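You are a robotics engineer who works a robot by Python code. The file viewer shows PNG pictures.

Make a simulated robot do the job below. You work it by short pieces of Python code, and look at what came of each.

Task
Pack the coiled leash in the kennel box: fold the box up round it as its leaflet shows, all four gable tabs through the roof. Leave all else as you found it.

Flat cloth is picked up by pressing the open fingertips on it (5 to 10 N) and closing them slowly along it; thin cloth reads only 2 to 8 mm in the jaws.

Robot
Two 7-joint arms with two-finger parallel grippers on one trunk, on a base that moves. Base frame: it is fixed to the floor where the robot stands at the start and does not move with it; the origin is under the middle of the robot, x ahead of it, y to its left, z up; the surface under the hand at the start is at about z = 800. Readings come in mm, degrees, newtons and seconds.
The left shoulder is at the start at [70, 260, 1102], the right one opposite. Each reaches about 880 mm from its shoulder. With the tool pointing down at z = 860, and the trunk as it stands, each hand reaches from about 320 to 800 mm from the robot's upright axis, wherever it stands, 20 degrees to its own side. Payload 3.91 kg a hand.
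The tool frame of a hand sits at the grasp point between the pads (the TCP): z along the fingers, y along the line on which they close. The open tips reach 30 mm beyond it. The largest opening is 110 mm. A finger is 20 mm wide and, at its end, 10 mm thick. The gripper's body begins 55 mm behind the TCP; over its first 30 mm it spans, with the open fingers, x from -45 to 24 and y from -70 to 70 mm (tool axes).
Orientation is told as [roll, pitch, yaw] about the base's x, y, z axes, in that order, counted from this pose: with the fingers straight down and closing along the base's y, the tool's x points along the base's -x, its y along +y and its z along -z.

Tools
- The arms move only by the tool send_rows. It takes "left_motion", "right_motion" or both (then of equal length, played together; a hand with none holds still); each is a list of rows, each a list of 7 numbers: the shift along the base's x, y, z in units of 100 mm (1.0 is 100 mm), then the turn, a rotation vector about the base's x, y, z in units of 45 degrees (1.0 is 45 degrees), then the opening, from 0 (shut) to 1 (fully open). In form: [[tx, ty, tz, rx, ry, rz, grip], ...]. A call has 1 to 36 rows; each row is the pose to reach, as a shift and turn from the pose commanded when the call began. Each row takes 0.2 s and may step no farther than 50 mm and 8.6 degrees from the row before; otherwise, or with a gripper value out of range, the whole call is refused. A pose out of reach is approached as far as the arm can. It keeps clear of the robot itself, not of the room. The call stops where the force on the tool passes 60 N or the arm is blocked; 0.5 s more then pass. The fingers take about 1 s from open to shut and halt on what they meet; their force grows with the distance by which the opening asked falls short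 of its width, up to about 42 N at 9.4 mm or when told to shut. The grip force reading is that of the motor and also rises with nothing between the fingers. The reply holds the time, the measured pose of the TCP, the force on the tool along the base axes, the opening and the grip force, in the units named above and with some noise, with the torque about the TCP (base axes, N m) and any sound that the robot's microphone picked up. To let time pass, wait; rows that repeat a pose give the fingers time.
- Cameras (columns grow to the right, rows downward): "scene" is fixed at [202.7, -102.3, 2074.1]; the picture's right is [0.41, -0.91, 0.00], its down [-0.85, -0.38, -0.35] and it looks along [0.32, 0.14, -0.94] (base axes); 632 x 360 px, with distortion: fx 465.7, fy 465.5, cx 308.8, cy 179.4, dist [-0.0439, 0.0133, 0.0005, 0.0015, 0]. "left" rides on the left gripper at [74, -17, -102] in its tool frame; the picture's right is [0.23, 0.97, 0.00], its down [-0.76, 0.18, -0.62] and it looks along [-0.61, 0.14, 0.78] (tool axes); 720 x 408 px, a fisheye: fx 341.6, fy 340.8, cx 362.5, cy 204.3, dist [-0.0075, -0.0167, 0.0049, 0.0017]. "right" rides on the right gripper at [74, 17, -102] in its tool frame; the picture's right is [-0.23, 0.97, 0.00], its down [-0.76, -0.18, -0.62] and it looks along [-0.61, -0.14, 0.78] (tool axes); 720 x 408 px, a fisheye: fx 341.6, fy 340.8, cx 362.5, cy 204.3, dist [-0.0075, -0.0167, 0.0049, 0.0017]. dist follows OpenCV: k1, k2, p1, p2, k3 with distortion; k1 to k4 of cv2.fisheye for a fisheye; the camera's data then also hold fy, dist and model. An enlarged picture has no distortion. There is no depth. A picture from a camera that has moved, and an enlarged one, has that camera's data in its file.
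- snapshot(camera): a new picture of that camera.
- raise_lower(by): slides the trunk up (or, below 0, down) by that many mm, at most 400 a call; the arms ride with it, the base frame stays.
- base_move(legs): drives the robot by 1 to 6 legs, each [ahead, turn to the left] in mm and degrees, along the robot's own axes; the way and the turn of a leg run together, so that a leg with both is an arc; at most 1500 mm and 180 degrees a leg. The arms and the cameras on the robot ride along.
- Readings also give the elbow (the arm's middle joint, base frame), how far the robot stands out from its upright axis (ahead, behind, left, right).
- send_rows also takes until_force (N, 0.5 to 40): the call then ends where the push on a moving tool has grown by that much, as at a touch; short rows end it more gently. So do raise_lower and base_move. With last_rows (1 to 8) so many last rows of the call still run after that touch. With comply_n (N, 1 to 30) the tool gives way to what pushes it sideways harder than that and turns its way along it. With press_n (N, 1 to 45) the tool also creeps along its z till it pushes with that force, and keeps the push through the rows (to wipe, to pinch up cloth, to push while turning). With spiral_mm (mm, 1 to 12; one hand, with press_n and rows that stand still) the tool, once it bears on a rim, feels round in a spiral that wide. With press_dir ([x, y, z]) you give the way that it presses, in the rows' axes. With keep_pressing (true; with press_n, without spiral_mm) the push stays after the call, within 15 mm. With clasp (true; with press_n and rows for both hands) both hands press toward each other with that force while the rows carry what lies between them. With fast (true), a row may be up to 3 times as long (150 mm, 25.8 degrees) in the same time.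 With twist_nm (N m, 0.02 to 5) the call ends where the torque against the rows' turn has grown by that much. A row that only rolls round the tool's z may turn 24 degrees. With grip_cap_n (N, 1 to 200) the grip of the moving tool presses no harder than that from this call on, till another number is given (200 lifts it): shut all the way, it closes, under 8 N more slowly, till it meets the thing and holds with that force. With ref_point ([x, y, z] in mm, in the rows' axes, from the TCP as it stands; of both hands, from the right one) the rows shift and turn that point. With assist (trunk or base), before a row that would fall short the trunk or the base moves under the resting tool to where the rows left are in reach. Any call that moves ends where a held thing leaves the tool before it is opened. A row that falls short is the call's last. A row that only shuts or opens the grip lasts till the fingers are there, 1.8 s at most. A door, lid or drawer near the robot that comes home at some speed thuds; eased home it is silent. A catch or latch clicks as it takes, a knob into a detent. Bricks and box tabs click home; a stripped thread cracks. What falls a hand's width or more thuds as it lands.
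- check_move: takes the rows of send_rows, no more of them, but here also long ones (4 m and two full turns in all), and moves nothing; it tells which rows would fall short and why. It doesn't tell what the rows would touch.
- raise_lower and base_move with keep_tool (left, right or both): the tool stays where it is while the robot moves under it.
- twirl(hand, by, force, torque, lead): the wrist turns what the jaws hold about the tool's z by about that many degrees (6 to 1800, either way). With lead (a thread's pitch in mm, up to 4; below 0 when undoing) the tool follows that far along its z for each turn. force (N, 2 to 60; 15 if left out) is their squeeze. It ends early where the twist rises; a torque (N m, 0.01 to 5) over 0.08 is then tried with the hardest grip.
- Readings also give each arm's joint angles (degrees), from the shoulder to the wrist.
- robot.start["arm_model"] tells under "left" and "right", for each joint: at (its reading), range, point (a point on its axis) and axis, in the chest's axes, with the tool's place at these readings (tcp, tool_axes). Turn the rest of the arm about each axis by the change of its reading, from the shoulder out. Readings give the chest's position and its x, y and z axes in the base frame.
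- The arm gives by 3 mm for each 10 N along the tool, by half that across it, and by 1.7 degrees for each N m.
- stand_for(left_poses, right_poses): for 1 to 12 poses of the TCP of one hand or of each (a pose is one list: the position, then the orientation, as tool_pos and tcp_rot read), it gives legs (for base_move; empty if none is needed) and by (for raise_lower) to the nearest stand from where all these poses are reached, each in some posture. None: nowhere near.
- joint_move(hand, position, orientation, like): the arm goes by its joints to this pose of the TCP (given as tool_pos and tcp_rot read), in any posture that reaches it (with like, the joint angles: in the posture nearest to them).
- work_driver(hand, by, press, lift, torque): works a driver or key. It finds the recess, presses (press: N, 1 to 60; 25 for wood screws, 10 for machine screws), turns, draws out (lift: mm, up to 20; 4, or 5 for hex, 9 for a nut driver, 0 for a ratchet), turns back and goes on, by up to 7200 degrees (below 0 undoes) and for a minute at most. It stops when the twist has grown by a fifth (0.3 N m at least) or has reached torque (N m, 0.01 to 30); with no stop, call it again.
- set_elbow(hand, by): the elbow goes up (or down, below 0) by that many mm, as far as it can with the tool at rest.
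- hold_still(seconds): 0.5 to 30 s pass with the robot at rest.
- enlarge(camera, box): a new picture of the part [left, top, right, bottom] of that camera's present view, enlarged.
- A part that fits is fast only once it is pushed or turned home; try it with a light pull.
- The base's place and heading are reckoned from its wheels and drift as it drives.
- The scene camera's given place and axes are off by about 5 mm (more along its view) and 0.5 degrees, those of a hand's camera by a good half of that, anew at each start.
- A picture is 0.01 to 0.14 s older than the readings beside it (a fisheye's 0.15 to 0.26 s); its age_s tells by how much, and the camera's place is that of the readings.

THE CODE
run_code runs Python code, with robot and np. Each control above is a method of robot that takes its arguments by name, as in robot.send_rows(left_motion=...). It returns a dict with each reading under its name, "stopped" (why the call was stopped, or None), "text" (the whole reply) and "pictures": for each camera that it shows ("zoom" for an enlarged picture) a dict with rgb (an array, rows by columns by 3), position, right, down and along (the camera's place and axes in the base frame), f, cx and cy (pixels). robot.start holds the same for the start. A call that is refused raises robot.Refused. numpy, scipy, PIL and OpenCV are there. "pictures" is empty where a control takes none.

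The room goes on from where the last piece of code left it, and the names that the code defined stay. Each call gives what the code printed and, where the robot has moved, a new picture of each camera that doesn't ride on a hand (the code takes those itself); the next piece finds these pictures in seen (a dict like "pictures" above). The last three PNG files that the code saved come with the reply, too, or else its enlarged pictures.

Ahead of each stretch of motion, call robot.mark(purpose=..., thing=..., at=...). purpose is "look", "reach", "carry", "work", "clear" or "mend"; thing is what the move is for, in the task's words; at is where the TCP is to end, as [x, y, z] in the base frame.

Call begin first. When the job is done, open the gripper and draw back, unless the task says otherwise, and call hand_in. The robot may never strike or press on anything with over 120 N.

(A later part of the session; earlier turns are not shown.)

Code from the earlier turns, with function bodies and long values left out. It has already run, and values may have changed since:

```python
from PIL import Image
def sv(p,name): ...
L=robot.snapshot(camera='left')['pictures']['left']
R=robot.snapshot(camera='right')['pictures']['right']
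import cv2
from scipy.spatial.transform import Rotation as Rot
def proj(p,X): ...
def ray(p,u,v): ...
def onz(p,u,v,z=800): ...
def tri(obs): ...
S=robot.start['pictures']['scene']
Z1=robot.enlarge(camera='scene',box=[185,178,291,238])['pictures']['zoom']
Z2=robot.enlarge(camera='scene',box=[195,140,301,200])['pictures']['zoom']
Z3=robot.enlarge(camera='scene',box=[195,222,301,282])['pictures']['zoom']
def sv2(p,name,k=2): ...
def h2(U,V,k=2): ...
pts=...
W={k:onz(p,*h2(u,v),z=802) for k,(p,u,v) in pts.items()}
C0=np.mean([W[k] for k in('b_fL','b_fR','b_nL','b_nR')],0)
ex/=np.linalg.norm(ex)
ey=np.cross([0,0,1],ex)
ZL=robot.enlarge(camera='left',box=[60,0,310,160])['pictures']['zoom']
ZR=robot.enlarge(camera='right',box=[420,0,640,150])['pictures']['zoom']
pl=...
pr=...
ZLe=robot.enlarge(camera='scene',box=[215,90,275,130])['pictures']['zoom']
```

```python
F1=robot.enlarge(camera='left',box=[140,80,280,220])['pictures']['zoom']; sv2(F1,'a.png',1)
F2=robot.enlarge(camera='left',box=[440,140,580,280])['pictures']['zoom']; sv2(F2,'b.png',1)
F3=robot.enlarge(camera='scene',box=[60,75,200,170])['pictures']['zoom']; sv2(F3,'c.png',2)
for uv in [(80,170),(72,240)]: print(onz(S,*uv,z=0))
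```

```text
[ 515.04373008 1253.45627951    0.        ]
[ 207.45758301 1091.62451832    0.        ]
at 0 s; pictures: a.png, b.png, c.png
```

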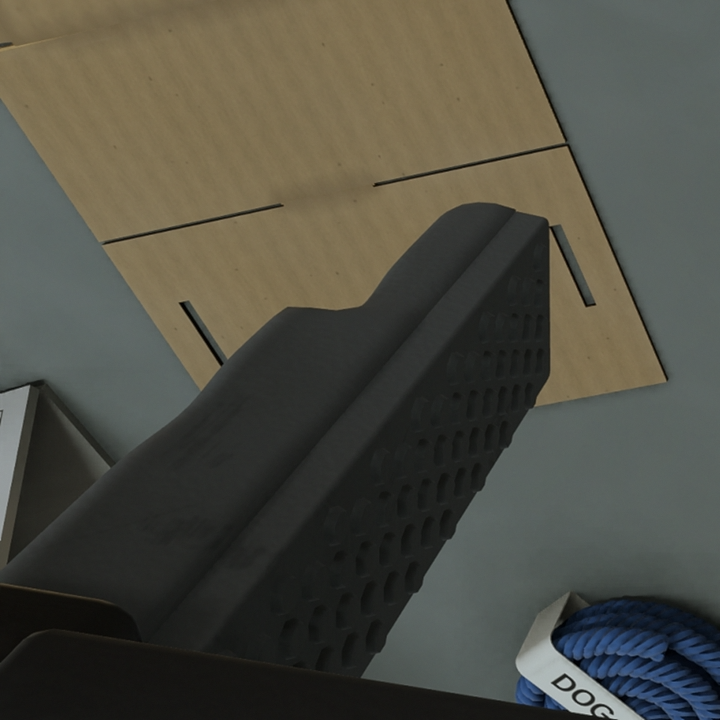

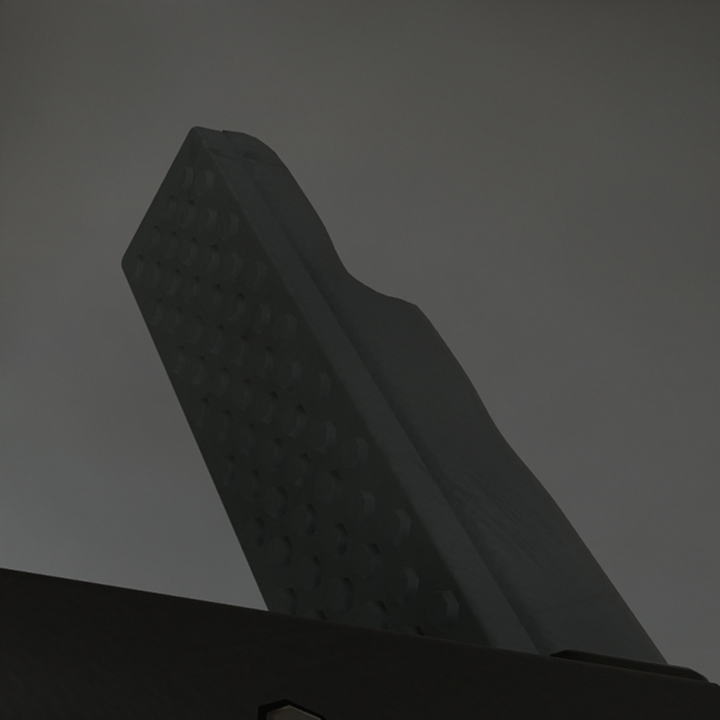

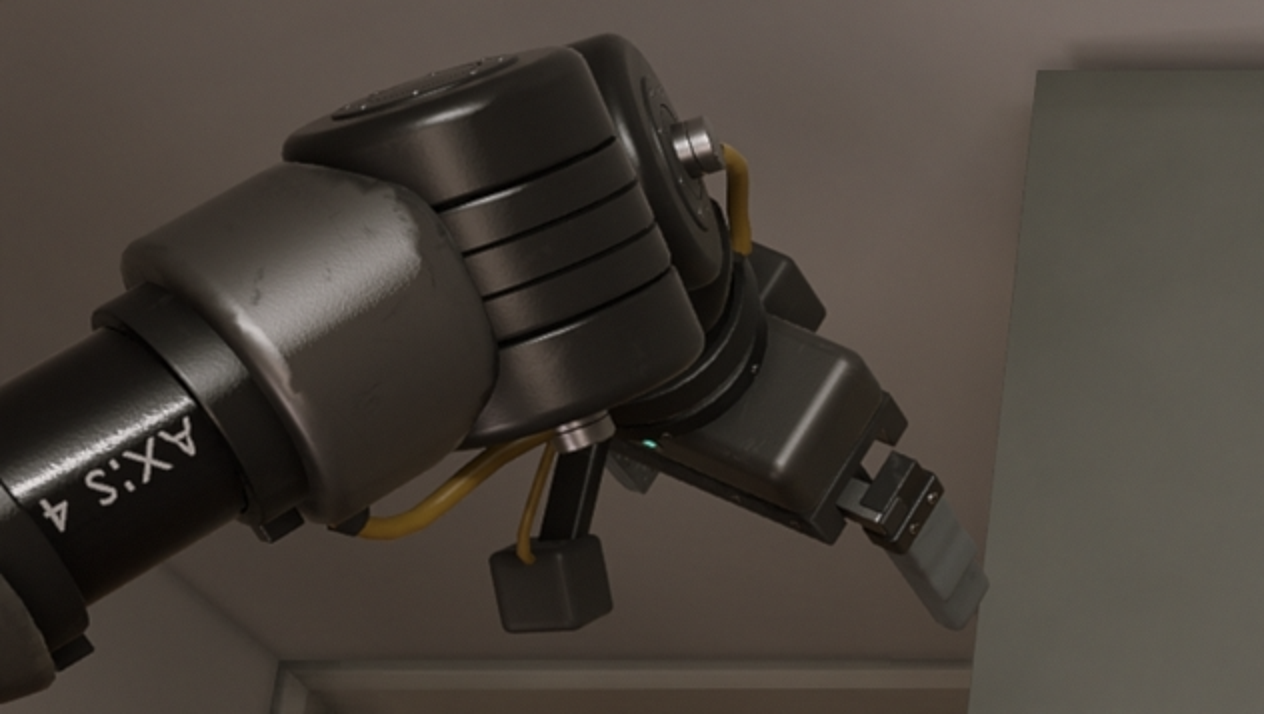

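```python
R0=np.diag([-1.,1,-1])
def rpy2R(r): return Rot.from_euler('xyz',r,degrees=True).as_matrix()@R0
def R2rpy(Rm): return Rot.from_matrix(Rm@R0.T).as_euler('xyz',degrees=True)
st=robot.start
Pl=np.array(st['left_tool_pos']);Rl=rpy2R(st['left_tcp_rot'])
def tool_plane(p,u,v,P,Rm,ax,val):
    o=Rm.T@(p['position']-P); d=Rm.T@ray(p,u,v); return o+d*(val-o[ax])/d[ax]
print(Rl.T@(F1['position']-Pl))
for uv in [(548,220),(516,210),(480,202),(450,210),(400,260),(365,306),(290,307),(180,410),(5,580)]:
    print(uv,tool_plane(F1,*uv,Pl,Rl,0,10).round(1))
print(tool_plane(F1,550,375,Pl,Rl,0,-10).round(1))
for uv in [(195,126),(224,130),(250,135),(275,152),(348,273),(415,304),(500,430),(665,660)]:
    print(uv,tool_plane(F2,*uv,Pl,Rl,0,10).round(1))
print(tool_plane(F2,121,264,Pl,Rl,0,-10).round(1))
for x in (10,-10): print(proj(F1,Pl+Rl@[x,-55,30]),proj(F2,Pl+Rl@[x,55,30]))
import inspect
print([m for m in dir(robot) if not m.startswith('_')])
```

```text
[  74.4  -14.9 -103.8]
(548, 220) [ 10.  -55.5  34.8]
(516, 210) [ 10.  -59.3  35.6]
(480, 202) [ 10.  -63.2  35.6]
(450, 210) [ 10.  -65.2  32. ]
(400, 260) [ 10.  -65.3  18.3]
(365, 306) [ 10.  -64.6   7.9]
(290, 307) [ 10. -70.   5.]
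(180, 410) [ 10.  -70.  -14.2]
(5, 580) [ 10.  -69.7 -36.9]
[-10.  -55.5  35.1]
(195, 126) [10.  61.4 35.7]
(224, 130) [10.  65.3 36.3]
(250, 135) [10.  68.7 36.5]
(275, 152) [10.  70.8 33.4]
(348, 273) [10.  69.9  9.1]
(415, 304) [10.  76.   5.6]
(500, 430) [ 10.   75.7 -13.2]
(665, 660) [ 10.   76.3 -38.8]
[-10.   60.9  35. ]
[540.15284112 237.47315408] [157.87161887 140.014548  ]
[541.54209342 395.89158036] [ 86.17040491 278.90604096]
['Refused', 'start']
at 0 s; pictures: none, as the robot has not moved
```

```python
for i in range(4):
    r=robot.snapshot(camera='left'); print(r['pictures']['left']['position'],r['pictures']['left']['along'],[k for k in r.keys()][:8])
from scipy.spatial.transform import Slerp
from scipy.interpolate import PchipInterpolator
BX={'C':np.array([484.5,219.,800.]),'a':24.08}
def Bm(): return Rot.from_euler('z',BX['a'],degrees=True).as_matrix()
def b2w(p): return BX['C']+np.asarray(p,float)@Bm().T
def w2b(p): return (np.asarray(p,float)-BX['C'])@Bm()
def ori(yaw=-90,lu=0,lv=0):
    """yaw in box frame; lu/lv: lean of the hand's body toward +u / +v (deg)"""
    return Bm()@Rot.from_rotvec(np.radians([-lv,lu,0])).as_matrix()@Rot.from_euler('z',yaw,degrees=True).as_matrix()@R0
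cmd={h:[np.array(st[h+'_tool_pos'],float),rpy2R(st[h+'_tcp_rot']),110.] for h in('left','right')}
def row(h,P,Rm,g):
    return list((P-cmd[h][0])/100)+list(Rot.from_matrix(Rm@cmd[h][1].T).as_rotvec(degrees=True)/45)+[float(np.clip(g/110,0,1))]
def path(h,wps,step=35,ang=7,n=None,smooth=True,ease=True):
    Ps=[cmd[h][0]]+[np.asarray(w[0],float) for w in wps];Rs=[cmd[h][1]]+[w[1] for w in wps];G=[cmd[h][2]]+[w[2] for w in wps]
    t=[0]
    for i in range(1,len(Ps)):
        t.append(t[-1]+max(np.linalg.norm(Ps[i]-Ps[i-1])/step,np.degrees(Rot.from_matrix(Rs[i]@Rs[i-1].T).magnitude())/ang,1e-2))
    t=np.array(t)
    if n is None: n=max(1,int(np.ceil(t[-1]*(1.2 if ease else 1))))
    s=np.arange(1,n+1)/n
    if ease: s=0.65*s+0.35*(0.5-0.5*np.cos(np.pi*s))
    s=np.clip(s*t[-1],0,t[-1])
    Pi=PchipInterpolator(t,np.array(Ps))(s) if smooth and len(Ps)>2 else np.stack([np.interp(s,t,np.array(Ps)[:,k]) for k in range(3)],1)
    Ri=Slerp(t,Rot.from_matrix(np.array(Rs)))(s).as_matrix(); Gi=np.interp(s,t,G)
    return list(zip(Pi,Ri,Gi))
last={}
def rep(r,hs=('left','right')):
    print('t',r.get('clock'),'stopped:',r['stopped'])
    for h in hs:
        P=np.array(r[h+'_tool_pos']);Rm=rpy2R(r[h+'_tcp_rot'])
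        print(' ',h,'tcp',w2b(P).round(1),'tip',w2b(P+Rm[:,2]*30).round(1),'err',((P-cmd[h][0])@Bm()).round(1),(Rot.from_matrix(Rm@cmd[h][1].T).as_rotvec(degrees=True)@Bm()).round(1),'F',(np.array(r[h+'_ft_force'])@Bm()).round(1),'w',r[h+'_gripper_width'],r[h+'_gripper_force'],'J',np.round(r[h+'_joint angles']).astype(int))
    ex_=[l for l in r['text'].split('\n') if not l.startswith(('left_','right_','clock','chest','stands','trunk','robot x'))]
    if ex_: print('  ',ex_)
def chk(left=None,right=None):
    kw={h+'_motion':[row(h,*p) for p in ps] for h,ps in(('left',left),('right',right)) if ps}
    print(robot.check_move(**kw)['text'])
def go(left=None,right=None,quiet=False,**kw):
    global last
    d={h:ps for h,ps in(('left',left),('right',right)) if ps}
    r=robot.send_rows(**{h+'_motion':[row(h,*p) for p in ps] for h,ps in d.items()},**kw)
    for h,ps in d.items():
        cmd[h]=[np.array(ps[-1][0]),ps[-1][1],ps[-1][2]]
    if not quiet: rep(r)
    if r['stopped'] or 'press_n' in kw or 'comply_n' in kw:
        for h in d: cmd[h][0]=np.array(r[h+'_tool_pos'],float); cmd[h][1]=rpy2R(r[h+'_tcp_rot'])
    last=r
    return r
def tip(pb,Rm,g,off=(0,0,30)): return (b2w(pb)-Rm@np.array(off,float),Rm,g)
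print('leash',w2b(onz(ZLe,312,183,826)-[9,2,0]), 'leaflet',w2b(onz(S,290,160)-[9,1,0]),[w2b(onz(S,282,65,z)-[9,1,0]).round() for z in(950,1000,1050)],'bead',w2b(onz(S,302,251,815)-[7,0,0]),'tray',w2b(onz(S,345,198,815)-[8,0,0]))
print([w2b(onz(S,*uv)-[8,1,0]).round() for uv in [(183,83),(163,281),(495,280)]])
for yaw,lu,lv in [(0,-35,0),(-30,-30,17),(-60,-17,30),(-90,0,35)]:
    chk(left=[tip([297,22,80],ori(yaw,lu,lv),110),tip([297,22,10],ori(yaw,lu,lv),110),tip([0,0,60],ori(-90,0,35),110),tip([0,0,10],ori(-90,0,35),110)])
```

```text
[ 405.8  428.2 1158.1] [ 0.6057  0.1417 -0.783 ] ['stopped', 'text', 'taken', 'pictures']
[ 405.8  428.2 1158.1] [ 0.6057  0.1417 -0.783 ] ['stopped', 'text', 'taken', 'pictures']
[ 405.8  428.2 1158.1] [ 0.6057  0.1417 -0.783 ] ['stopped', 'text', 'taken', 'pictures']
[ 405.8  428.2 1158.1] [ 0.6057  0.1417 -0.783 ] ['stopped', 'text', 'taken', 'pictures']
leash [301.01679236  17.83239017  26.        ] leaflet [ 148.13528095 -120.86635633    0.        ] [array([ 379., -101.,  150.]), array([ 345., -104.,  200.]), array([ 310., -107.,  250.])] bead [-126.62679965 -157.43347324   15.        ] tray [  24.99171125 -279.11390438   15.        ]
[array([418., 225.,   0.]), array([-208.,  220.,   -0.]), array([-207., -683.,    0.])]
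left hand would fall short: row 1, 2, 3 (row 1: joint 1, 2 at its end (1 is at the shoulder); short by 50.0 mm and 7.0 degrees; another posture of the arm reaches the last pose; with assist the robot looks for a place from which the rows are in reach)
left hand would fall short: row 2, 3 (row 2: joint 1, 2 at its end (1 is at the shoulder); short by 54.0 mm and 0.0 degrees; another posture of the arm reaches the last pose; with assist the robot looks for a place from which the rows are in reach)
left hand would fall short: row 2 (row 2: joint 1, 2 at its end (1 is at the shoulder); short by 58.0 mm and 0.0 degrees; another posture of the arm reaches the last pose; with assist the robot looks for a place from which the rows are in reach)
left hand would fall short: row 1, 2, 3 (row 1: joint 1, 2 at its end (1 is at the shoulder); short by 35.0 mm and 8.0 degrees; another posture of the arm reaches the last pose; with assist the robot looks for a place from which the rows are in reach)
at 0 s; pictures: scene
```

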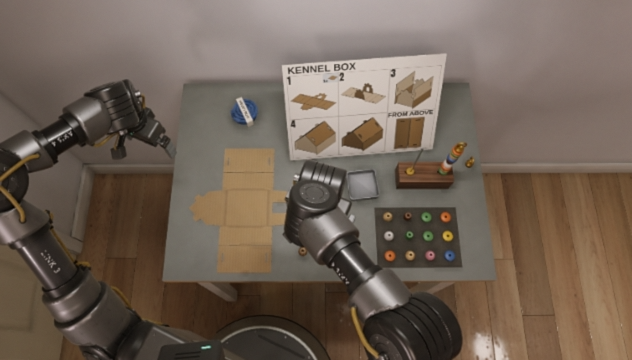

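```python
from scipy.optimize import least_squares
AM=st['arm_model']
chest={'p':np.array(st['chest position'],float),'R':np.array(st['chest axes']).T}
def rodr(a,t):
    K=np.array([[0,-a[2],a[1]],[a[2],0,-a[0]],[-a[1],a[0],0]]);return np.eye(3)+np.sin(t)*K+(1-np.cos(t))*K@K
def fk(h,q,dz=0,pts=False):
    m=AM[h];Rm=np.eye(3);t=np.zeros(3);J=[]
    for i in range(7):
        a=np.array(m['axis'][i]);a=a/np.linalg.norm(a);p=np.array(m['point'][i])
        J.append(Rm@p+t)
        Ri=rodr(a,np.radians(q[i]-m['at'][i]));ti=p-Ri@p
        t=Rm@ti+t;Rm=Rm@Ri
    o=chest['p']+[0,0,dz]
    P=o+chest['R']@(Rm@np.array(m['tcp'])+t);Rt=chest['R']@Rm@np.array(m['tool_axes']).T
    if pts: return P,Rt,o+np.array(J)@chest['R'].T
    return P,Rt
def ik(h,P,Rm,q0,dz=0,w=1.0):
    rg=np.array(AM[h]['range'])
    def f(q):
        p,r=fk(h,q,dz);mar=np.minimum(q-rg[:,0],rg[:,1]-q)
        return np.r_[p-P,3*Rot.from_matrix(r@Rm.T).as_rotvec(degrees=True),w*np.exp(-mar/15),0.001*(q-q0)]
    s=least_squares(f,np.clip(q0,rg[:,0]+.1,rg[:,1]-.1),bounds=(rg[:,0],rg[:,1]),max_nfev=60)
    q=s.x;return q,np.linalg.norm(s.fun[:6]),np.minimum(q-rg[:,0],rg[:,1]-q).min()
LP=[('leash',tip([300,18,10],ori(-60,-17,30),110)),('leashv',tip([300,18,10],ori(0,0,0),110)),('hold',tip([0,0,10],ori(-90,0,35),110)),('gab0',tip([0,142,0],ori(-90,0,0),110)),('gab1',tip([0,20,80],ori(-90,0,35),110)),('far0',tip([165,0,0],ori(-90,0,0),110)),('far1',tip([140,0,40],ori(-90,30,0),110)),('far2',tip([15,0,90],ori(-90,-47,0),110)),('top',tip([0,0,30],ori(-90,0,0),110))]
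RP=[('gab0',tip([0,-142,0],ori(-90,0,0),110)),('gab1',tip([0,-20,80],ori(-90,0,-35),110)),('hold',tip([-48,0,8],ori(-90,-40,0),110)),('near0',tip([-165,0,0],ori(-90,0,0),110)),('near1',tip([-140,0,40],ori(-90,-35,0),110)),('near2',tip([-15,0,90],ori(-90,47,0),110)),('top',tip([0,0,30],ori(-90,0,0),110))]
import time;t0=time.time()
for dz in (0,-120):
  print('dz',dz)
  for h,PP,q0s in(('left',LP,[AM['left']['at'],[140,0,120,90,50,50,0]]),('right',RP,[AM['right']['at']])):
    for q0 in q0s:
        q=np.array(q0,float)
        for n,p in PP:
            q,e,m=ik(h,p[0],p[1],q,dz);print(h,n,q.round(),round(e,1),round(m),w2b(fk(h,q,dz,True)[2][3]).round())
print(time.time()-t0)
```

```text
dz 0
left leash [-66. 147.  20.  77.  -0.  15. 116.] 34.5 0 [ -0. 262. 406.]
left leashv [-66. 147.  35.  75. -32.  20. 165.] 94.4 0 [ -1. 255. 412.]
left hold [-59. 137.  25. 123.  -8.  -2.  89.] 0.0 7 [-23. 329. 424.]
left gab0 [-56. 137.  34. 125. -51.   4.  95.] 0.0 10 [-29. 326. 441.]
left gab1 [-48. 129.  31. 127. -21.   6.  92.] 0.0 17 [-58. 382. 448.]
left far0 [-66. 147.  43.  91. -43.  16.  84.] 51.3 0 [ -2. 253. 415.]
left far1 [-66. 147.  43.  80. -45.  46.  83.] 77.7 0 [ -2. 253. 415.]
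left far2 [-66. 147.  67. 141. -82. -30. 127.] 59.5 0 [ -5. 247. 426.]
left top [-66. 147.  58. 117. -60.   9. 105.] 16.9 0 [ -3. 249. 422.]
left leash [101.   8. 141.  53.  59.   5. 168.] 0.0 4 [  6. 122. 349.]
left leashv [111.  -2. 147.  70.  30.  22. 172.] 150.5 0 [-28.  61. 412.]
left hold [114.  -8. 140. 121.  74.  -7. 100.] 0.0 7 [-51.  32. 434.]
left gab0 [118. -16. 135. 125.  46.   4. 105.] 0.0 7 [-88.  -6. 457.]
left gab1 [126.  -6. 138. 126.  71.   3.  99.] 0.0 9 [-75.  60. 503.]
left far0 [106. -16. 132.  72.  58.  26. 146.] 0.0 7 [-63. -13. 386.]
left far1 [103.   2. 147.  44.  84.  54. 172.] 32.5 0 [ -7.  84. 359.]
left far2 [126. -23. 147. 144.  55. -52.  88.] 66.7 0 [-139.  -37.  490.]
left top [125. -23. 147. 113.  48.  16. 126.] 24.2 0 [-136.  -39.  484.]
right gab0 [ 102.  -20. -119.   61.  -66.   26. -121.] 0.0 3 [-199. -269.  361.]
right gab1 [ 100.   -9. -104.   69.  -45.   32. -112.] 0.0 14 [-204. -333.  358.]
right hold [ 87. -23. -97.  95. -84. -43. -87.] 8.8 0 [-195. -244.  280.]
right near0 [ 92. -23. -93.  92. -84.   2. -89.] 6.5 0 [-195. -244.  313.]
right near1 [100. -23. -97. 115. -84. -28. -66.] 23.7 0 [-199. -243.  356.]
right near2 [ 101.  -23. -140.   43.   22.   91.  -40.] 103.2 0 [-196. -254.  343.]
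right top [  96.  -23.  -96.   62.  -74.    7. -117.] 42.0 0 [-196. -244.  335.]
dz -120
left leash [-63. 145.  37.  67. -23.  31. 107.] 0.0 2 [ -8. 268. 306.]
left leashv [-66. 147.  56.  64. -58.  22. 151.] 76.8 0 [ -3. 249. 301.]
left hold [-46. 129.  40. 126. -29.  11.  99.] 0.0 18 [-64. 382. 341.]
left gab0 [-41. 134.  42. 126. -64.  21.  95.] 0.0 13 [-73. 358. 377.]
left gab1 [-38. 125.  48. 125. -39.  21. 101.] 0.0 19 [-93. 414. 352.]
left far0 [-66. 147.  66.  82. -73.  19.  74.] 32.6 0 [ -5. 247. 306.]
left far1 [-66. 147.  66.  70. -79.  45.  66.] 73.6 0 [ -5. 247. 305.]
left far2 [-50. 147.  75. 142. -84. -11. 126.] 48.7 0 [-50. 266. 391.]
left top [-63. 147.  80. 113. -84.  22. 103.] 4.9 0 [-13. 249. 327.]
left leash [114.   8. 142.  57.  62.  16. 169.] 0.0 3 [-13. 131. 312.]
left leashv [ 92.  -1. 147.   2. -84. 115. 119.] 75.0 0 [-10.  63. 172.]
left hold [108. -21. 147.  57. -84. 115.  10.] 209.1 0 [-91. -46. 266.]
left gab0 [110.  -9. 147.  68. -84. 115.   2.] 145.4 0 [-46.  21. 284.]
left gab1 [121. -19. 147.  70. -84. 115.  -0.] 192.6 0 [-107.  -21.  347.]
left far0 [ 94.  -9. 147.  13. -84. 115.  32.] 49.6 0 [-34.  14. 179.]
left far1 [103. -13. 147.  35. -73. 115.  29.] 66.7 0 [-53.  -8. 240.]
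left far2 [116. -23. 147.  46. -84. 115.  34.] 216.2 0 [-113.  -49.  312.]
left top [109. -23. 147.  56. -84. 115.  21.] 129.0 0 [-101.  -54.  273.]
right gab0 [ 119.  -20. -122.   64.  -63.   42. -118.] 0.0 3 [-226. -256.  335.]
right gab1 [ 115.   -9. -106.   69.  -40.   45. -101.] 0.0 14 [-228. -324.  329.]
right hold [108. -23. -91. 100. -84. -24. -80.] 6.3 0 [-210. -237.  287.]
right near0 [ 125.  -23. -100.   96.  -62.   29.  -80.] 0.0 0 [-246. -222.  369.]
right near1 [128. -23. -90. 116. -75.  -7. -61.] 6.3 0 [-259. -215.  388.]
right near2 [ 110.  -23. -130.   41.   23.  101.  -32.] 93.7 0 [-207. -246.  279.]
right top [ 117.  -23. -103.   65.  -65.   30. -108.] 42.0 0 [-226. -231.  330.]
1.892657995223999
at 0 s; pictures: none, as the robot has not moved
```

```python
ch0=dict(chest)
def setstand(x,y,hd,dz):
    chest['p']=np.array([x,y,1101.7+dz]);chest['R']=Rot.from_euler('z',hd,degrees=True).as_matrix()
def best(h,p,seeds):
    b=None
    for q0 in seeds:
        q,e,m=ik(h,p[0],p[1],np.array(q0,float));sc=m if e<1 else -e
        if b is None or sc>b[0]: b=(sc,q)
    return b
sA=[[-30,130,50,100,-40,20,100]];sB=[[100,30,-100,90,-40,30,80],[60,30,-60,90,-40,-20,80]];sR=[[100,20,-100,90,-40,30,-100],[60,30,-60,90,-40,-20,-100]]
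print([n for n,_ in LP],[n for n,_ in RP])
for hd,fw in((0,0),(14,0),(24,0),(24,30)):
  for dz in(-100,0,120):
    setstand(fw*np.cos(.42),fw*np.sin(.42),hd,dz)
    print(hd,fw,dz,'LA',[round(best('left',p,sA)[0]) for _,p in LP],'LB',[round(best('left',p,sB)[0]) for _,p in LP],'R',[round(best('right',p,sR)[0]) for _,p in RP])
chest.update(ch0)
print(robot.stand_for(left_poses=[list(p[0])+list(R2rpy(p[1])) for _,p in LP],right_poses=[list(p[0])+list(R2rpy(p[1])) for n,p in RP if n!='near2'])['text'])
```

```text
['leash', 'leashv', 'hold', 'gab0', 'gab1', 'far0', 'far1', 'far2', 'top'] ['gab0', 'gab1', 'hold', 'near0', 'near1', 'near2', 'top']
0 0 -100 LA [1, -77, 17, 13, 18, -33, -72, -50, -4] LB [35, -30, 18, 15, 18, 16, -33, 3, 22] R [3, 14, -8, -1, -11, -95, -42]
0 0 0 LA [-35, -95, 7, 10, 17, -51, -78, -59, -17] LB [40, 9, 22, 17, 18, 19, -23, 3, 22] R [3, 13, -9, -7, -24, -104, -42]
0 0 120 LA [-119, -150, -51, -21, 2, -111, -119, -86, -66] LB [43, -16, 33, 22, 25, 23, -23, 3, 24] R [1, 11, 9, -6, 0, -120, -45]
14 0 -100 LA [-97, -167, 0, 0, 5, -119, -148, -83, -75] LB [23, -61, 32, 21, 32, 6, -57, 17, 25] R [23, 34, 4, 12, 2, -23, 4]
14 0 0 LA [-139, -192, -32, -21, 1, -144, -163, -94, -92] LB [22, -43, 35, 22, 32, 12, -51, 13, 25] R [23, 34, 1, 9, -8, -25, 4]
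14 0 120 LA [-211, -247, -118, -81, -52, -201, -207, -131, -142] LB [-11, -70, 45, 24, 38, -1, -55, 10, 24] R [22, 33, 16, 8, -5, -59, 3]
24 0 -100 LA [-185, -244, -58, -54, -31, -188, -213, -116, -131] LB [-16, -73, 41, 23, 40, -18, -74, 14, 18] R [24, 40, 8, 20, 6, 1, 18]
24 0 0 LA [-224, -272, -101, -75, -54, -217, -233, -132, -151] LB [-22, -76, 41, 24, 41, -17, -73, 9, 19] R [24, 41, 4, 17, -1, -27, 18]
24 0 120 LA [-289, -324, -178, -134, -117, -273, -277, -177, -202] LB [-45, -92, 43, 25, 42, -28, -80, 15, 18] R [25, 42, 12, 16, -10, -36, 17]
24 30 -100 LA [-165, -227, -49, -47, -22, -176, -200, -117, -125] LB [9, -53, 36, 24, 36, -4, -60, 12, 20] R [25, 36, 5, 19, 3, 6, 19]
24 30 0 LA [-205, -255, -93, -68, -45, -204, -219, -132, -145] LB [-1, -56, 39, 24, 35, -2, -57, 6, 20] R [25, 36, 0, 16, -13, -13, 19]
24 30 120 LA [-272, -308, -171, -127, -109, -261, -264, -175, -196] LB [-23, -72, 43, 25, 41, -13, -64, 11, 19] R [25, 42, 10, 15, -14, -22, 18]
legs: None
by: None
at 0 s; pictures: scene
```

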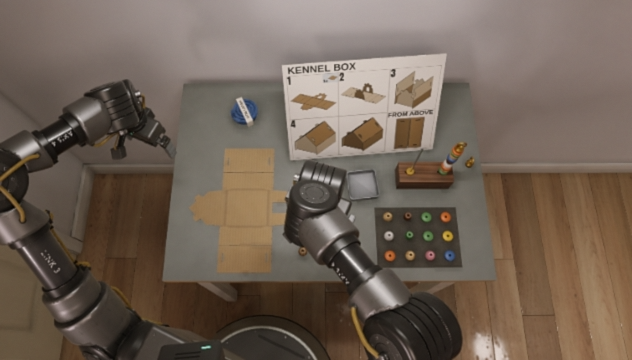

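```python
LP=[('leash',tip([300,18,10],ori(-60,-17,30),110)),('leash2',tip([300,18,10],ori(-10,-34.5,6),110)),('hold',tip([0,0,10],ori(-90,0,35),110)),('gab0',tip([0,170,0],ori(-90,0,-3),110)),('far0',tip([170,0,0],ori(-90,3,0),110)),('far1',tip([125,0,50],ori(-90,15,0),110)),('far2',tip([15,0,90],ori(-90,-47,0),110)),('top',tip([0,0,30],ori(-90,0,0),110)),('topf',tip([0,0,30],ori(-90,25,10),110))]
RP=[('gab0',tip([0,-170,0],ori(-90,0,3),110)),('gab1',tip([0,-20,80],ori(-90,0,-35),110)),('hold',tip([-48,-10,8],ori(-90,-35,-15),110)),('near0',tip([-170,0,0],ori(-90,0,0),110)),('near1',tip([-125,0,50],ori(-90,-20,0),110)),('near2',tip([-25,0,100],ori(-90,30,0),110)),('top',tip([-20,0,30],ori(-90,0,0),110)),('press',tip([-20,0,90],ori(-90,-30,0),110))]
print([n for n,_ in LP],[n for n,_ in RP])
for hd,fw in((12,0),(15,0),(18,0),(21,0)):
  for dz in(-60,0):
    setstand(0,0,hd,dz)
    print(hd,fw,dz,'LB',[round(best('left',p,sB)[0]) for _,p in LP],'R',[round(best('right',p,sR)[0]) for _,p in RP])
setstand(0,0,15,0)
for n,p in LP: print(n,best('left',p,sB)[1].round())
for n,p in RP: print(n,best('right',p,sR)[1].round())
chest.update(ch0)
```

```text
['leash', 'leash2', 'hold', 'gab0', 'far0', 'far1', 'far2', 'top', 'topf'] ['gab0', 'gab1', 'hold', 'near0', 'near1', 'near2', 'top', 'press']
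12 0 -60 LB [31, 28, 31, 19, 2, -10, 15, 25, 24] R [22, 31, 17, 9, 7, -20, 3, 8]
12 0 0 LB [29, 31, 33, 20, 4, -5, 13, 25, 25] R [22, 31, 17, 7, 5, -27, 3, 7]
15 0 -60 LB [21, 28, 34, 20, -6, -16, 16, 25, 23] R [23, 36, 19, 11, 9, -11, 7, 10]
15 0 0 LB [17, 29, 36, 20, -5, -12, 13, 25, 24] R [23, 36, 18, 10, 7, -15, 7, 9]
18 0 -60 LB [7, 24, 37, 21, -12, -21, 15, 25, 22] R [23, 40, 20, 14, 11, -4, 11, 13]
18 0 0 LB [-2, 24, 39, 21, -12, -18, 11, 25, 23] R [23, 40, 20, 12, 8, -5, 11, 11]
21 0 -60 LB [-7, 18, 40, 21, -19, -28, 13, 23, 20] R [22, 41, 18, 16, 13, 0, 15, 15]
21 0 0 LB [-12, 18, 41, 22, -19, -25, 10, 23, 21] R [23, 41, 21, 15, 10, 0, 15, 13]
leash [  89.    5. -130.   22.  -27.   44.   92.]
leash2 [  89.    6. -102.   42.  -52.  -12.  124.]
hold [  90.   36. -101.  108.  -45.    3.   80.]
gab0 [ 110.   29. -126.  110.  -64.    8.   86.]
far0 [  96.  -12. -147.   28.  -60.   55.   61.]
far1 [ 103.  -10. -147.   37.  -64.   65.   61.]
far2 [ 124.  -10. -130.  125.  -70.  -27.  142.]
top [ 112.    7. -122.   97.  -59.   18.   97.]
topf [ 105.   10. -123.   76.  -58.   48.   79.]
gab0 [ 107.    3. -123.   87.  -61.   18. -106.]
gab1 [  99.   13. -101.   90.  -46.   20. -103.]
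hold [ 102.   -5. -114.  117.  -60.  -38.  -71.]
near0 [ 107.  -13. -109.  110.  -63.    8.  -67.]
near1 [ 117.  -16. -109.  116.  -66.   -5.  -58.]
near2 [ 116.  -23. -147.   57.  -18.   82.  -76.]
top [ 108.  -16. -116.   75.  -64.   24.  -96.]
press [ 118.  -14. -112.  103.  -65.   -8.  -72.]
at 0 s; pictures: none, as the robot has not moved
```

```python
setstand(0,0,13,0)
RG=ori(-65,-14.8,31.7)
for tp in ([290,40,130],[200,150,170],[100,250,220]):
  pre=tip(tp,RG,110)
  for seed in ([100,10,-130,50,-30,40,90],):
    q1,e,m=ik('left',pre[0],pre[1],np.array(seed,float));print(q1.round(),e,m)
    qa=np.array(AM['left']['at'])
    for s in np.linspace(0,1,9):
        P,Rm,J=fk('left',qa+(q1-qa)*s,0,True);print('  ',w2b(P+30*Rm[:,2]).round(),(Rm[:,2]@Bm()).round(2),w2b(J[3]).round())
chest.update(ch0)
```

```text
[ 102.   15. -119.   35.  -46.   42.   78.] 0.002417960162451016 28.316233284506666
   [ 24. 340. 225.] [ 0.  0. -1.] [-216.  418.  572.]
   [ 23. 472. 232.] [ 0.19 -0.2  -0.96] [-289.  519.  527.]
   [  8. 552. 168.] [ 0.32 -0.39 -0.86] [-331.  585.  437.]
   [ 18. 551.  65.] [ 0.38 -0.55 -0.74] [-325.  607.  330.]
   [ 60. 474. -26.] [ 0.35 -0.69 -0.63] [-270.  586.  241.]
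   [119. 351. -70.] [ 0.24 -0.78 -0.58] [-187.  526.  197.]
   [178. 223. -58.] [ 0.13 -0.78 -0.61] [-104.  439.  210.]
   [236. 118.   7.] [ 0.1  -0.69 -0.72] [-48. 338. 273.]
   [290.  40. 130.] [ 0.24 -0.52 -0.82] [-39. 236. 366.]
[ 113.   42. -113.   77.  -51.   28.   82.] 0.00034891189015982317 32.992422179454714
   [ 24. 340. 225.] [ 0.  0. -1.] [-216.  418.  572.]
   [ 11. 454. 244.] [ 0.17 -0.14 -0.98] [-295.  505.  546.]
   [ -9. 521. 207.] [ 0.29 -0.29 -0.91] [-348.  569.  479.]
   [ -5. 527. 139.] [ 0.36 -0.45 -0.82] [-358.  604.  393.]
   [ 28. 473.  78.] [ 0.35 -0.6  -0.72] [-324.  608.  315.]
   [ 77. 382.  50.] [ 0.29 -0.7  -0.65] [-258.  585.  271.]
   [125. 281.  60.] [ 0.21 -0.73 -0.65] [-182.  539.  273.]
   [164. 198. 101.] [ 0.17 -0.67 -0.72] [-120.  479.  323.]
   [200. 150. 170.] [ 0.24 -0.52 -0.82] [-93. 414. 409.]
[ 130.   61. -118.   97.  -59.   29.   82.] 0.0008714813971736048 24.72155067272753
   [ 24. 340. 225.] [ 0.  0. -1.] [-216.  418.  572.]
   [ -3. 450. 256.] [ 0.16 -0.1  -0.98] [-305.  496.  560.]
   [-35. 514. 233.] [ 0.28 -0.24 -0.93] [-370.  558.  504.]
   [-44. 521. 181.] [ 0.34 -0.4  -0.85] [-394.  597.  427.]
   [-23. 480. 134.] [ 0.35 -0.55 -0.76] [-376.  614.  354.]
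   [ 15. 408. 115.] [ 0.3  -0.66 -0.69] [-324.  608.  309.]
   [ 51. 331. 128.] [ 0.22 -0.7  -0.68] [-259.  586.  307.]
   [ 79. 273. 165.] [ 0.19 -0.65 -0.73] [-207.  555.  349.]
   [100. 250. 220.] [ 0.24 -0.52 -0.82] [-187.  519.  425.]
at 0 s; pictures: none, as the robot has not moved
```

```python
pre=tip([240,100,150],RG,110)
robot.mark(purpose='reach',thing='coiled leash',at=list(tip([300,18,9],RG,110)[0]))
r=robot.base_move(legs=[[0,13]]); print(r['text'])
def sync(r,hs=('left','right')):
    chest['p']=np.array(r['chest position'],float);chest['R']=np.array(r['chest axes']).T
    for h in hs: cmd[h][0]=np.array(r[h+'_tool_pos'],float); cmd[h][1]=rpy2R(r[h+'_tcp_rot'])
sync(r); print(chest)
q1,e,m=ik('left',pre[0],pre[1],np.array([105,30,-115,60,-50,30,80.]));print(q1,e,m)
print(fk('left',r['left_joint angles'])[0])
```

```text
clock: 1.6
left_tool_pos: [369.8, 539.4, 1053.4]
left_tcp_rot: [-0.1, 0.0, 12.8]
left_ft_force: [0.2, -0.2, 0.7]
left_torque: [0.01, 0.01, -0.01]
left_gripper_width: 110.0
left_gripper_force: 0.1
left_joint angles: [-25.2, 144.2, 17.6, 101.6, -58.5, 42.1, 135.2]
left_elbow: [120.3, 515.2, 1372.4]
right_tool_pos: [447.4, 88.9, 1135.4]
right_tcp_rot: [0.0, 0.0, 12.8]
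right_ft_force: [-0.3, -0.6, 1.0]
right_torque: [0.01, 0.04, -0.01]
right_gripper_width: 110.1
right_gripper_force: 0.0
right_joint angles: [149.4, -2.2, -122.4, 92.3, -51.0, 57.9, -172.3]
right_elbow: [318.4, -150.7, 1419.3]
trunk travel left (down, up): [-612.0, 328.0]
robot x, y, heading: [1.3, 1.0, 12.5]
stands out: [534.0, 284.0, 554.0, 325.0]
chest position: [0.1, 1.0, 1101.7]
chest axes: [[0.9751, 0.2216, 0.0001], [-0.2216, 0.9751, -0.0006], [-0.0003, 0.0006, 1.0]]
{'p': array([1.0000e-01, 1.0000e+00, 1.1017e+03]), 'R': array([[ 9.751e-01, -2.216e-01, -3.000e-04],
       [ 2.216e-01,  9.751e-01,  6.000e-04],
       [ 1.000e-04, -6.000e-04,  1.000e+00]])}
[ 107.83577916   32.36347808 -111.65627551   63.38217067  -49.63470903
   29.42069979   80.49093696] 0.0003545926105504565 34.365290968520526
[ 369.48129056  539.49033045 1054.84674556]
at 2 s; pictures: scene
```

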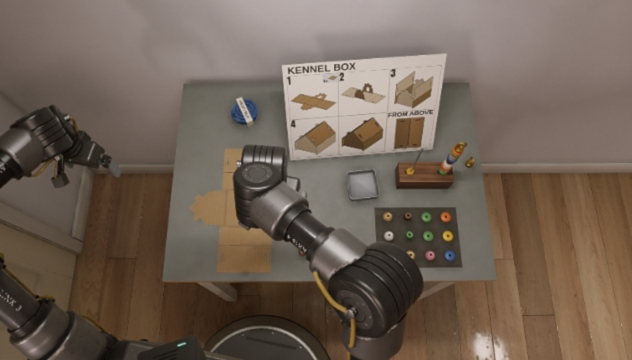

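```python
def look(cam,X,half):
    p=robot.snapshot(camera=cam)['pictures'][cam]
    u,v=proj(p,X);H,Wd=p['rgb'].shape[:2]
    u=float(np.clip(u,half,Wd-half)); v=float(np.clip(v,6,H-6)); hv=min(half*(H/Wd if cam=='scene' else 1),v,H-v)
    z=robot.enlarge(camera=cam,box=[int(round(u-half)),int(round(v-hv)),int(round(u+half)),int(round(v+hv))])['pictures']['zoom']
    z['cam']=cam; z['base']={k:v for k,v in p.items() if k!='rgb'}
    return z
ZL['cam']='left';ZL['base']=L;ZR['cam']='right';ZR['base']=R;F1['base']=L;F2['base']=L;F1['cam']=F2['cam']='left'
cal=[look('right',b2w([0,0,0]),140),look('left',b2w([0,0,0]),100)]
sv(cal[0],'a.png');sv(cal[1],'b.png')
r=robot.joint_move(hand='left',position=list(pre[0]),orientation=list(R2rpy(pre[1])),like=list(q1))
cmd['left'][:2]=[pre[0],pre[1]];rep(r)
cal.append(look('left',b2w([200,0,0]),170));sv(cal[2],'c.png')
```

```text
t 6.6 stopped: None
  left tcp [233.6 115.8 173.7] tip [240.9 100.3 149.1] err [ 0.8  0.2 -0.9] [0.2 0.1 0.2] F [-0.4  0.6  0.6] w 110.0 0.0 J [ 107   32 -109   63  -52   28   79]
  right tcp [ -86.9 -104.   334.7] tip [ -86.9 -104.   304.7] err [ 0.1 -0.4 -0.7] [0. 0. 0.] F [-0.  -0.8  0.6] w 110.1 0.0 J [ 149   -2 -122   92  -51   58 -172]
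at 7 s; pictures: scene, a.png, b.png, c.png
```

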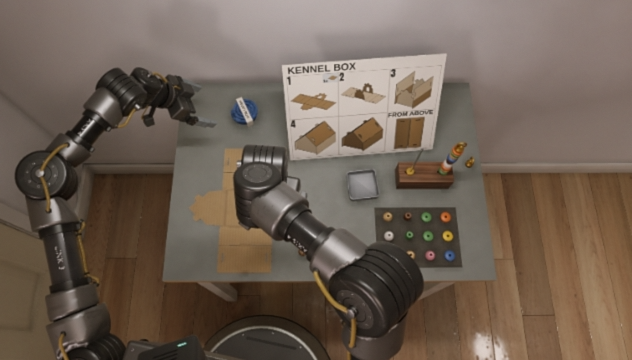

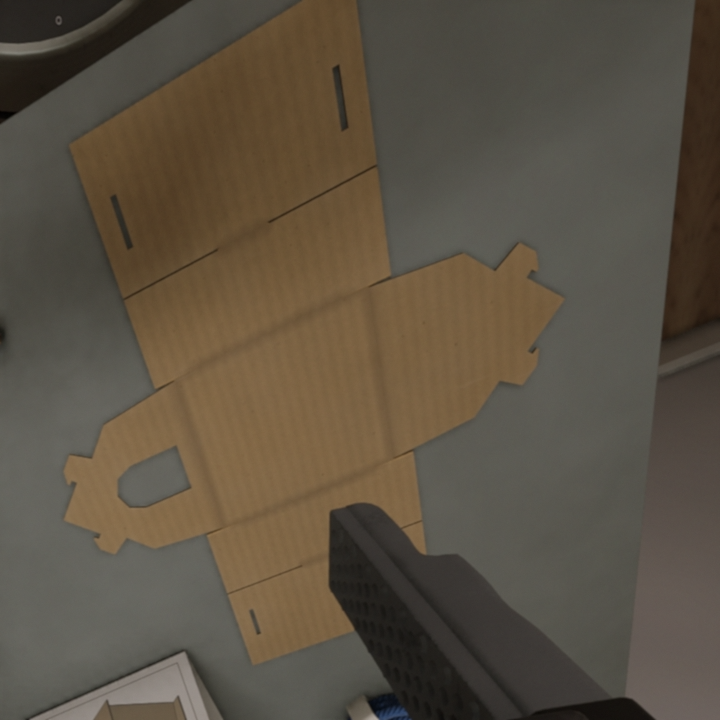

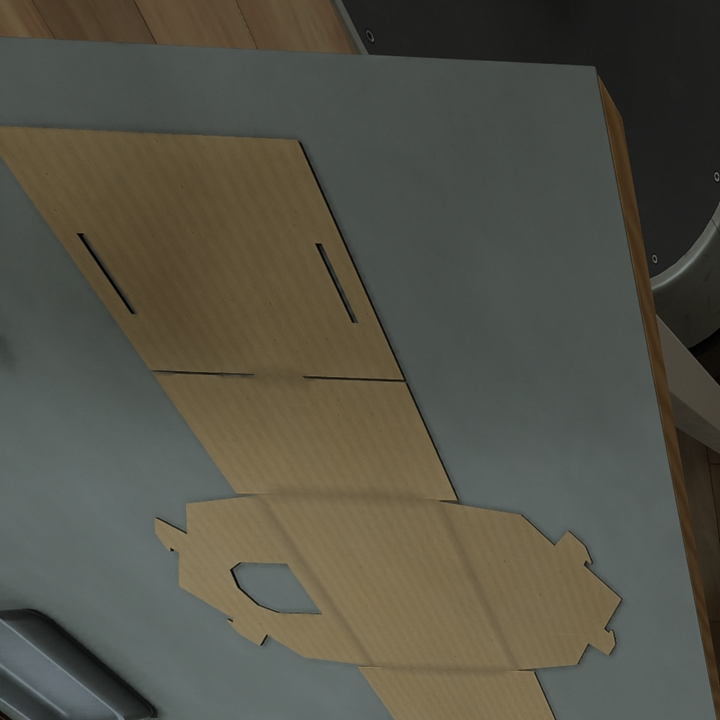

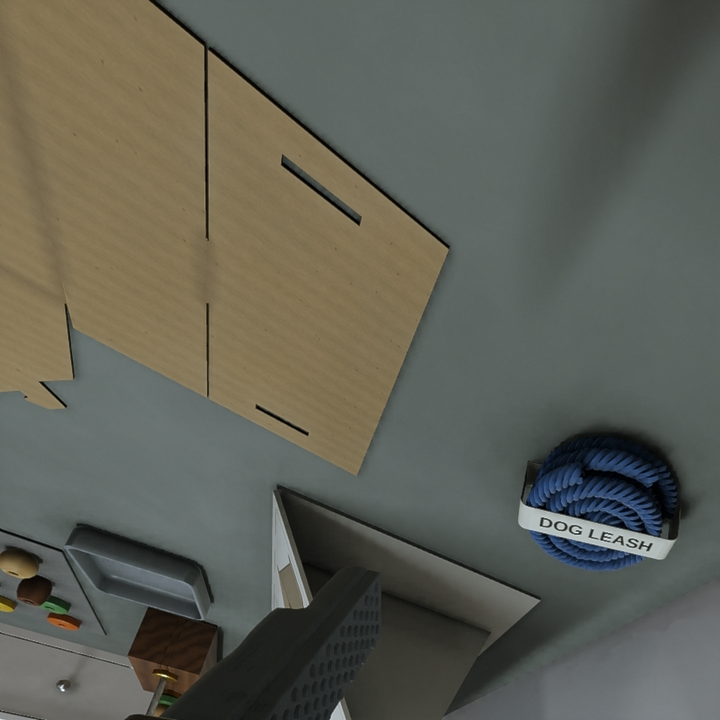

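```python
from scipy.ndimage import map_coordinates,gaussian_filter
TH=1.5
gh=[(54.3,0.5),(48.7,52.1),(32,68.5),(40.65,81.5),(31.85,90.55),(23.05,91.55),(21.4,90.2),(23.8,88),(20.8,85.35),(0,105.5)]
GAB=np.array(gh+[(-a,b) for a,b in gh[-2::-1]])
def flat_edges():
    E=[]
    for s in(1,-1):
        g=np.c_[s*GAB[:,0],s*(61+GAB[:,1])]
        E+=[(g[i],g[i+1]) for i in range(len(g)-1)]
        w=s*np.array([(55,-73.8),(185.4,-73.8),(185.4,73.8),(55,73.8)])
        E+=[(w[i],w[i+1]) for i in range(3)]
    P=[];N=[]
    for a,b in E:
        l=np.linalg.norm(b-a)
        if l<8: continue
        d=(b-a)/l
        for t in np.linspace(2.5,l-2.5,max(2,int(l/5))):
            p=a+d*t
            if abs(p[0])<58 and abs(p[1])<77: continue
            P.append([*p,TH]);N.append([d[1],-d[0],0])
    return np.array(P),np.array(N)
EP,EN=flat_edges()
def cb(p):
    if 'cb' not in p:
        im=np.asarray(p['rgb'],float);p['cb']=gaussian_filter(im[...,0]-im[...,2],0.8)
    return p['cb']
def find_edges(p,uv,nr,k,thr=14):
    im=cb(p);H,Wd=im.shape;ts=np.arange(-k-2,k+2.01,.25)
    xy=uv[:,None,:]+ts[None,:,None]*nr[:,None,:]
    val=map_coordinates(im,[xy[...,1],xy[...,0]],order=1,mode='nearest')
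    g=val[:,:-12]-val[:,12:];i=g.argmax(1);gm=g.max(1)
    ok=(gm>thr)&(uv[:,0]>4)&(uv[:,0]<Wd-5)&(uv[:,1]>4)&(uv[:,1]<H-5)&(i>0)&(i<g.shape[1]-1)
    return uv+ts[6:-6][i][:,None]*nr,ok
def fit_flat(p,ks=(22,12,6,3,2.5)):
    x=np.zeros(6)
    def T(P,x): return b2w(Rot.from_rotvec(x[3:]/150).apply(P)+x[:3])
    for k in ks:
        uv=proj(p,T(EP,x));tg=proj(p,T(EP+np.cross([0,0,1],EN),x))-uv;nr=np.c_[tg[:,1],-tg[:,0]];nr/=np.linalg.norm(nr,axis=1)[:,None]
        nr*=np.sign(((proj(p,T(EP+EN,x))-uv)*nr).sum(1))[:,None]
        q,ok=find_edges(p,uv,nr,k)
        s=least_squares(lambda x:np.r_[((proj(p,T(EP[ok],x))-q[ok])*nr[ok]).sum(1),x*(.3 if k>10 else .03)],x,loss='cauchy',f_scale=k/5);x=s.x
    res=s.fun[:-6];g=np.abs(res)<1.2;idx=np.where(ok)[0][g]
    p['obs']=(EP[idx],q[idx],nr[idx]);return x,len(idx),res[g].std()
cal.append(look('left',b2w([40,60,0]),110))
for z in (Z1,Z2,Z3): z['cam']='scene';z['base']=S
for p in [Z1,Z2,Z3,ZL,ZR]+cal:
    x,n,s=fit_flat(p);print(p['cam'],x.round(1),n,round(s,2))
def draw(p,name,X=None,lines=None,k=2,uv=None):
    im=cv2.resize(np.asarray(p['rgb']).astype('uint8'),None,fx=k,fy=k,interpolation=cv2.INTER_CUBIC)
    f=lambda q:tuple(int(round(((c+.5)*k-.5)*16)) for c in np.clip(q,-5000,5000))
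    if X is not None:
        for q in proj(p,X): cv2.circle(im,f(q),24,(255,0,0),-1,cv2.LINE_AA,4)
    if uv is not None:
        for q in uv: cv2.circle(im,f(q),24,(0,255,0),-1,cv2.LINE_AA,4)
    for ln in lines or []:
        q=proj(p,np.array(ln))
        for a,b in zip(q[:-1],q[1:]): cv2.line(im,f(a),f(b),(0,255,255),1,cv2.LINE_AA,4)
    Image.fromarray(im).save(name)
draw(cal[3],'a.png',uv=cal[3]['obs'][1],k=1)
LZ=look('left',b2w([300,18,15]),60);sv(LZ,'b.png')
```

```text
scene [ 8.  -1.6  1.   0.2  0.4  0. ] 82 0.31
scene [ 7.2 -2.   3.5 -0.1  0.3  0. ] 102 0.26
scene [ 8.2 -1.5 -0.7  1.1  1.7  0.1] 93 0.22
left [-4.4 -2.5 -4.7 -0.4  0.2  1.1] 170 0.27
right [ 1.9  2.4 -4.4  1.2 -0.8  0.4] 201 0.33
right [ 0.7  3.5 -5.   1.  -0.4  0.4] 222 0.37
left [-2.9 -4.9 -3.8 -0.9 -0.1  1.1] 181 0.28
left [-4.6 -5.3 -5.6 -0.4 -0.1  1.4] 92 0.27
left [-4.  -4.1 -4.   0.5  0.2  1.4] 96 0.24
at 7 s; pictures: a.png, b.png
```

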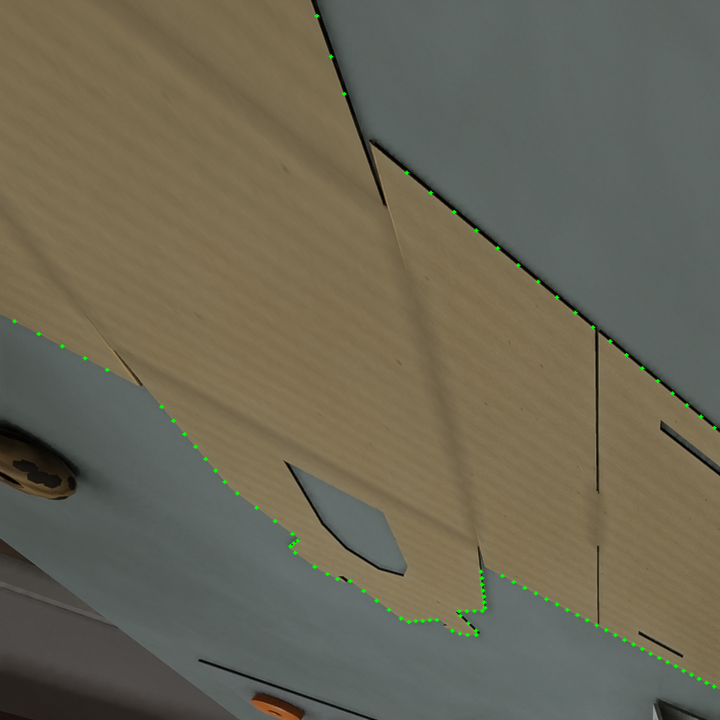

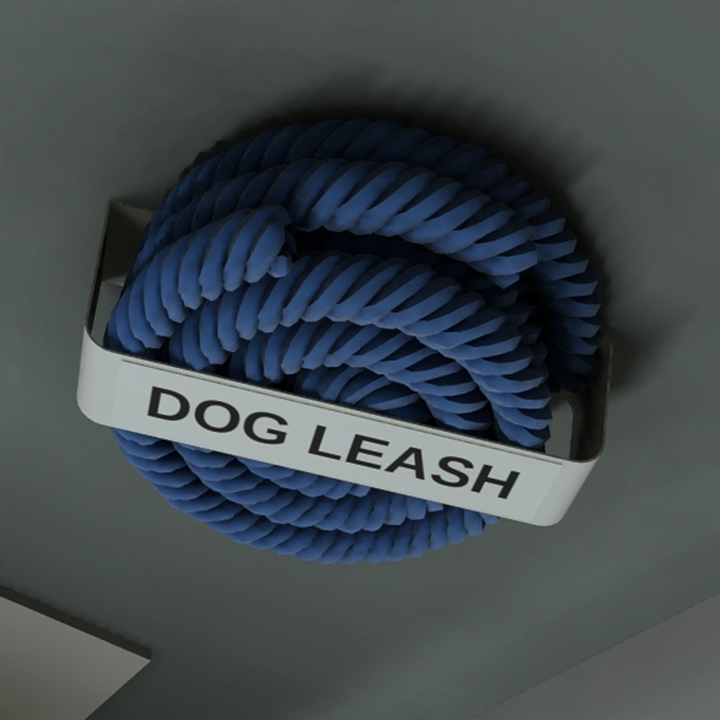

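```python
def camR(p): return np.array([p['right'],p['down'],p['along']]).T
print(pre[1].T@(cal[2]['position']-pre[0]), (pre[1].T@camR(cal[2]['base'])).round(4))
for h,p in(('left',cal[2]),('right',cal[0])):
    P,Rm=fk(h,r[h+'_joint angles']);print(h,Rm.T@(p['position']-P),(Rm.T@camR(p['base'])).round(4).tolist(),P-r[h+'_tool_pos'])
Pr,Rr=cmd['right'][:2]
FT={}
for h in('left','right'):
    for s in(-1,1): FT[h,s]=look(h,cmd[h][0]+cmd[h][1]@[0,55*s,30],40)
im=np.vstack([np.hstack([FT[h,s]['rgb'] for s in(-1,1)]) for h in('left','right')]).astype(float)
Image.fromarray((255*(im/255)**0.6).astype('uint8')).save('a.png');print(im.shape)
```

```text
[  73.95662906  -16.85011894 -102.19511076] [[ 0.2319 -0.7621 -0.6045]
 [ 0.9727  0.1798  0.1464]
 [-0.0028 -0.6219  0.783 ]]
left [  73.25455909  -17.39920886 -101.37371434] [[0.2282, -0.761, -0.6071], [0.9735, 0.1794, 0.1409], [0.0018, -0.6232, 0.782]] [-0.82599367  1.23226495  0.85692636]
right [  73.35363489   18.02334829 -103.12360389] [[-0.2264, -0.7614, -0.6074], [0.974, -0.1772, -0.141], [-0.0004, -0.6236, 0.7818]] [-0.2279967   0.47264578  0.24318791]
(1440, 1440, 3)
at 7 s; pictures: a.png
```

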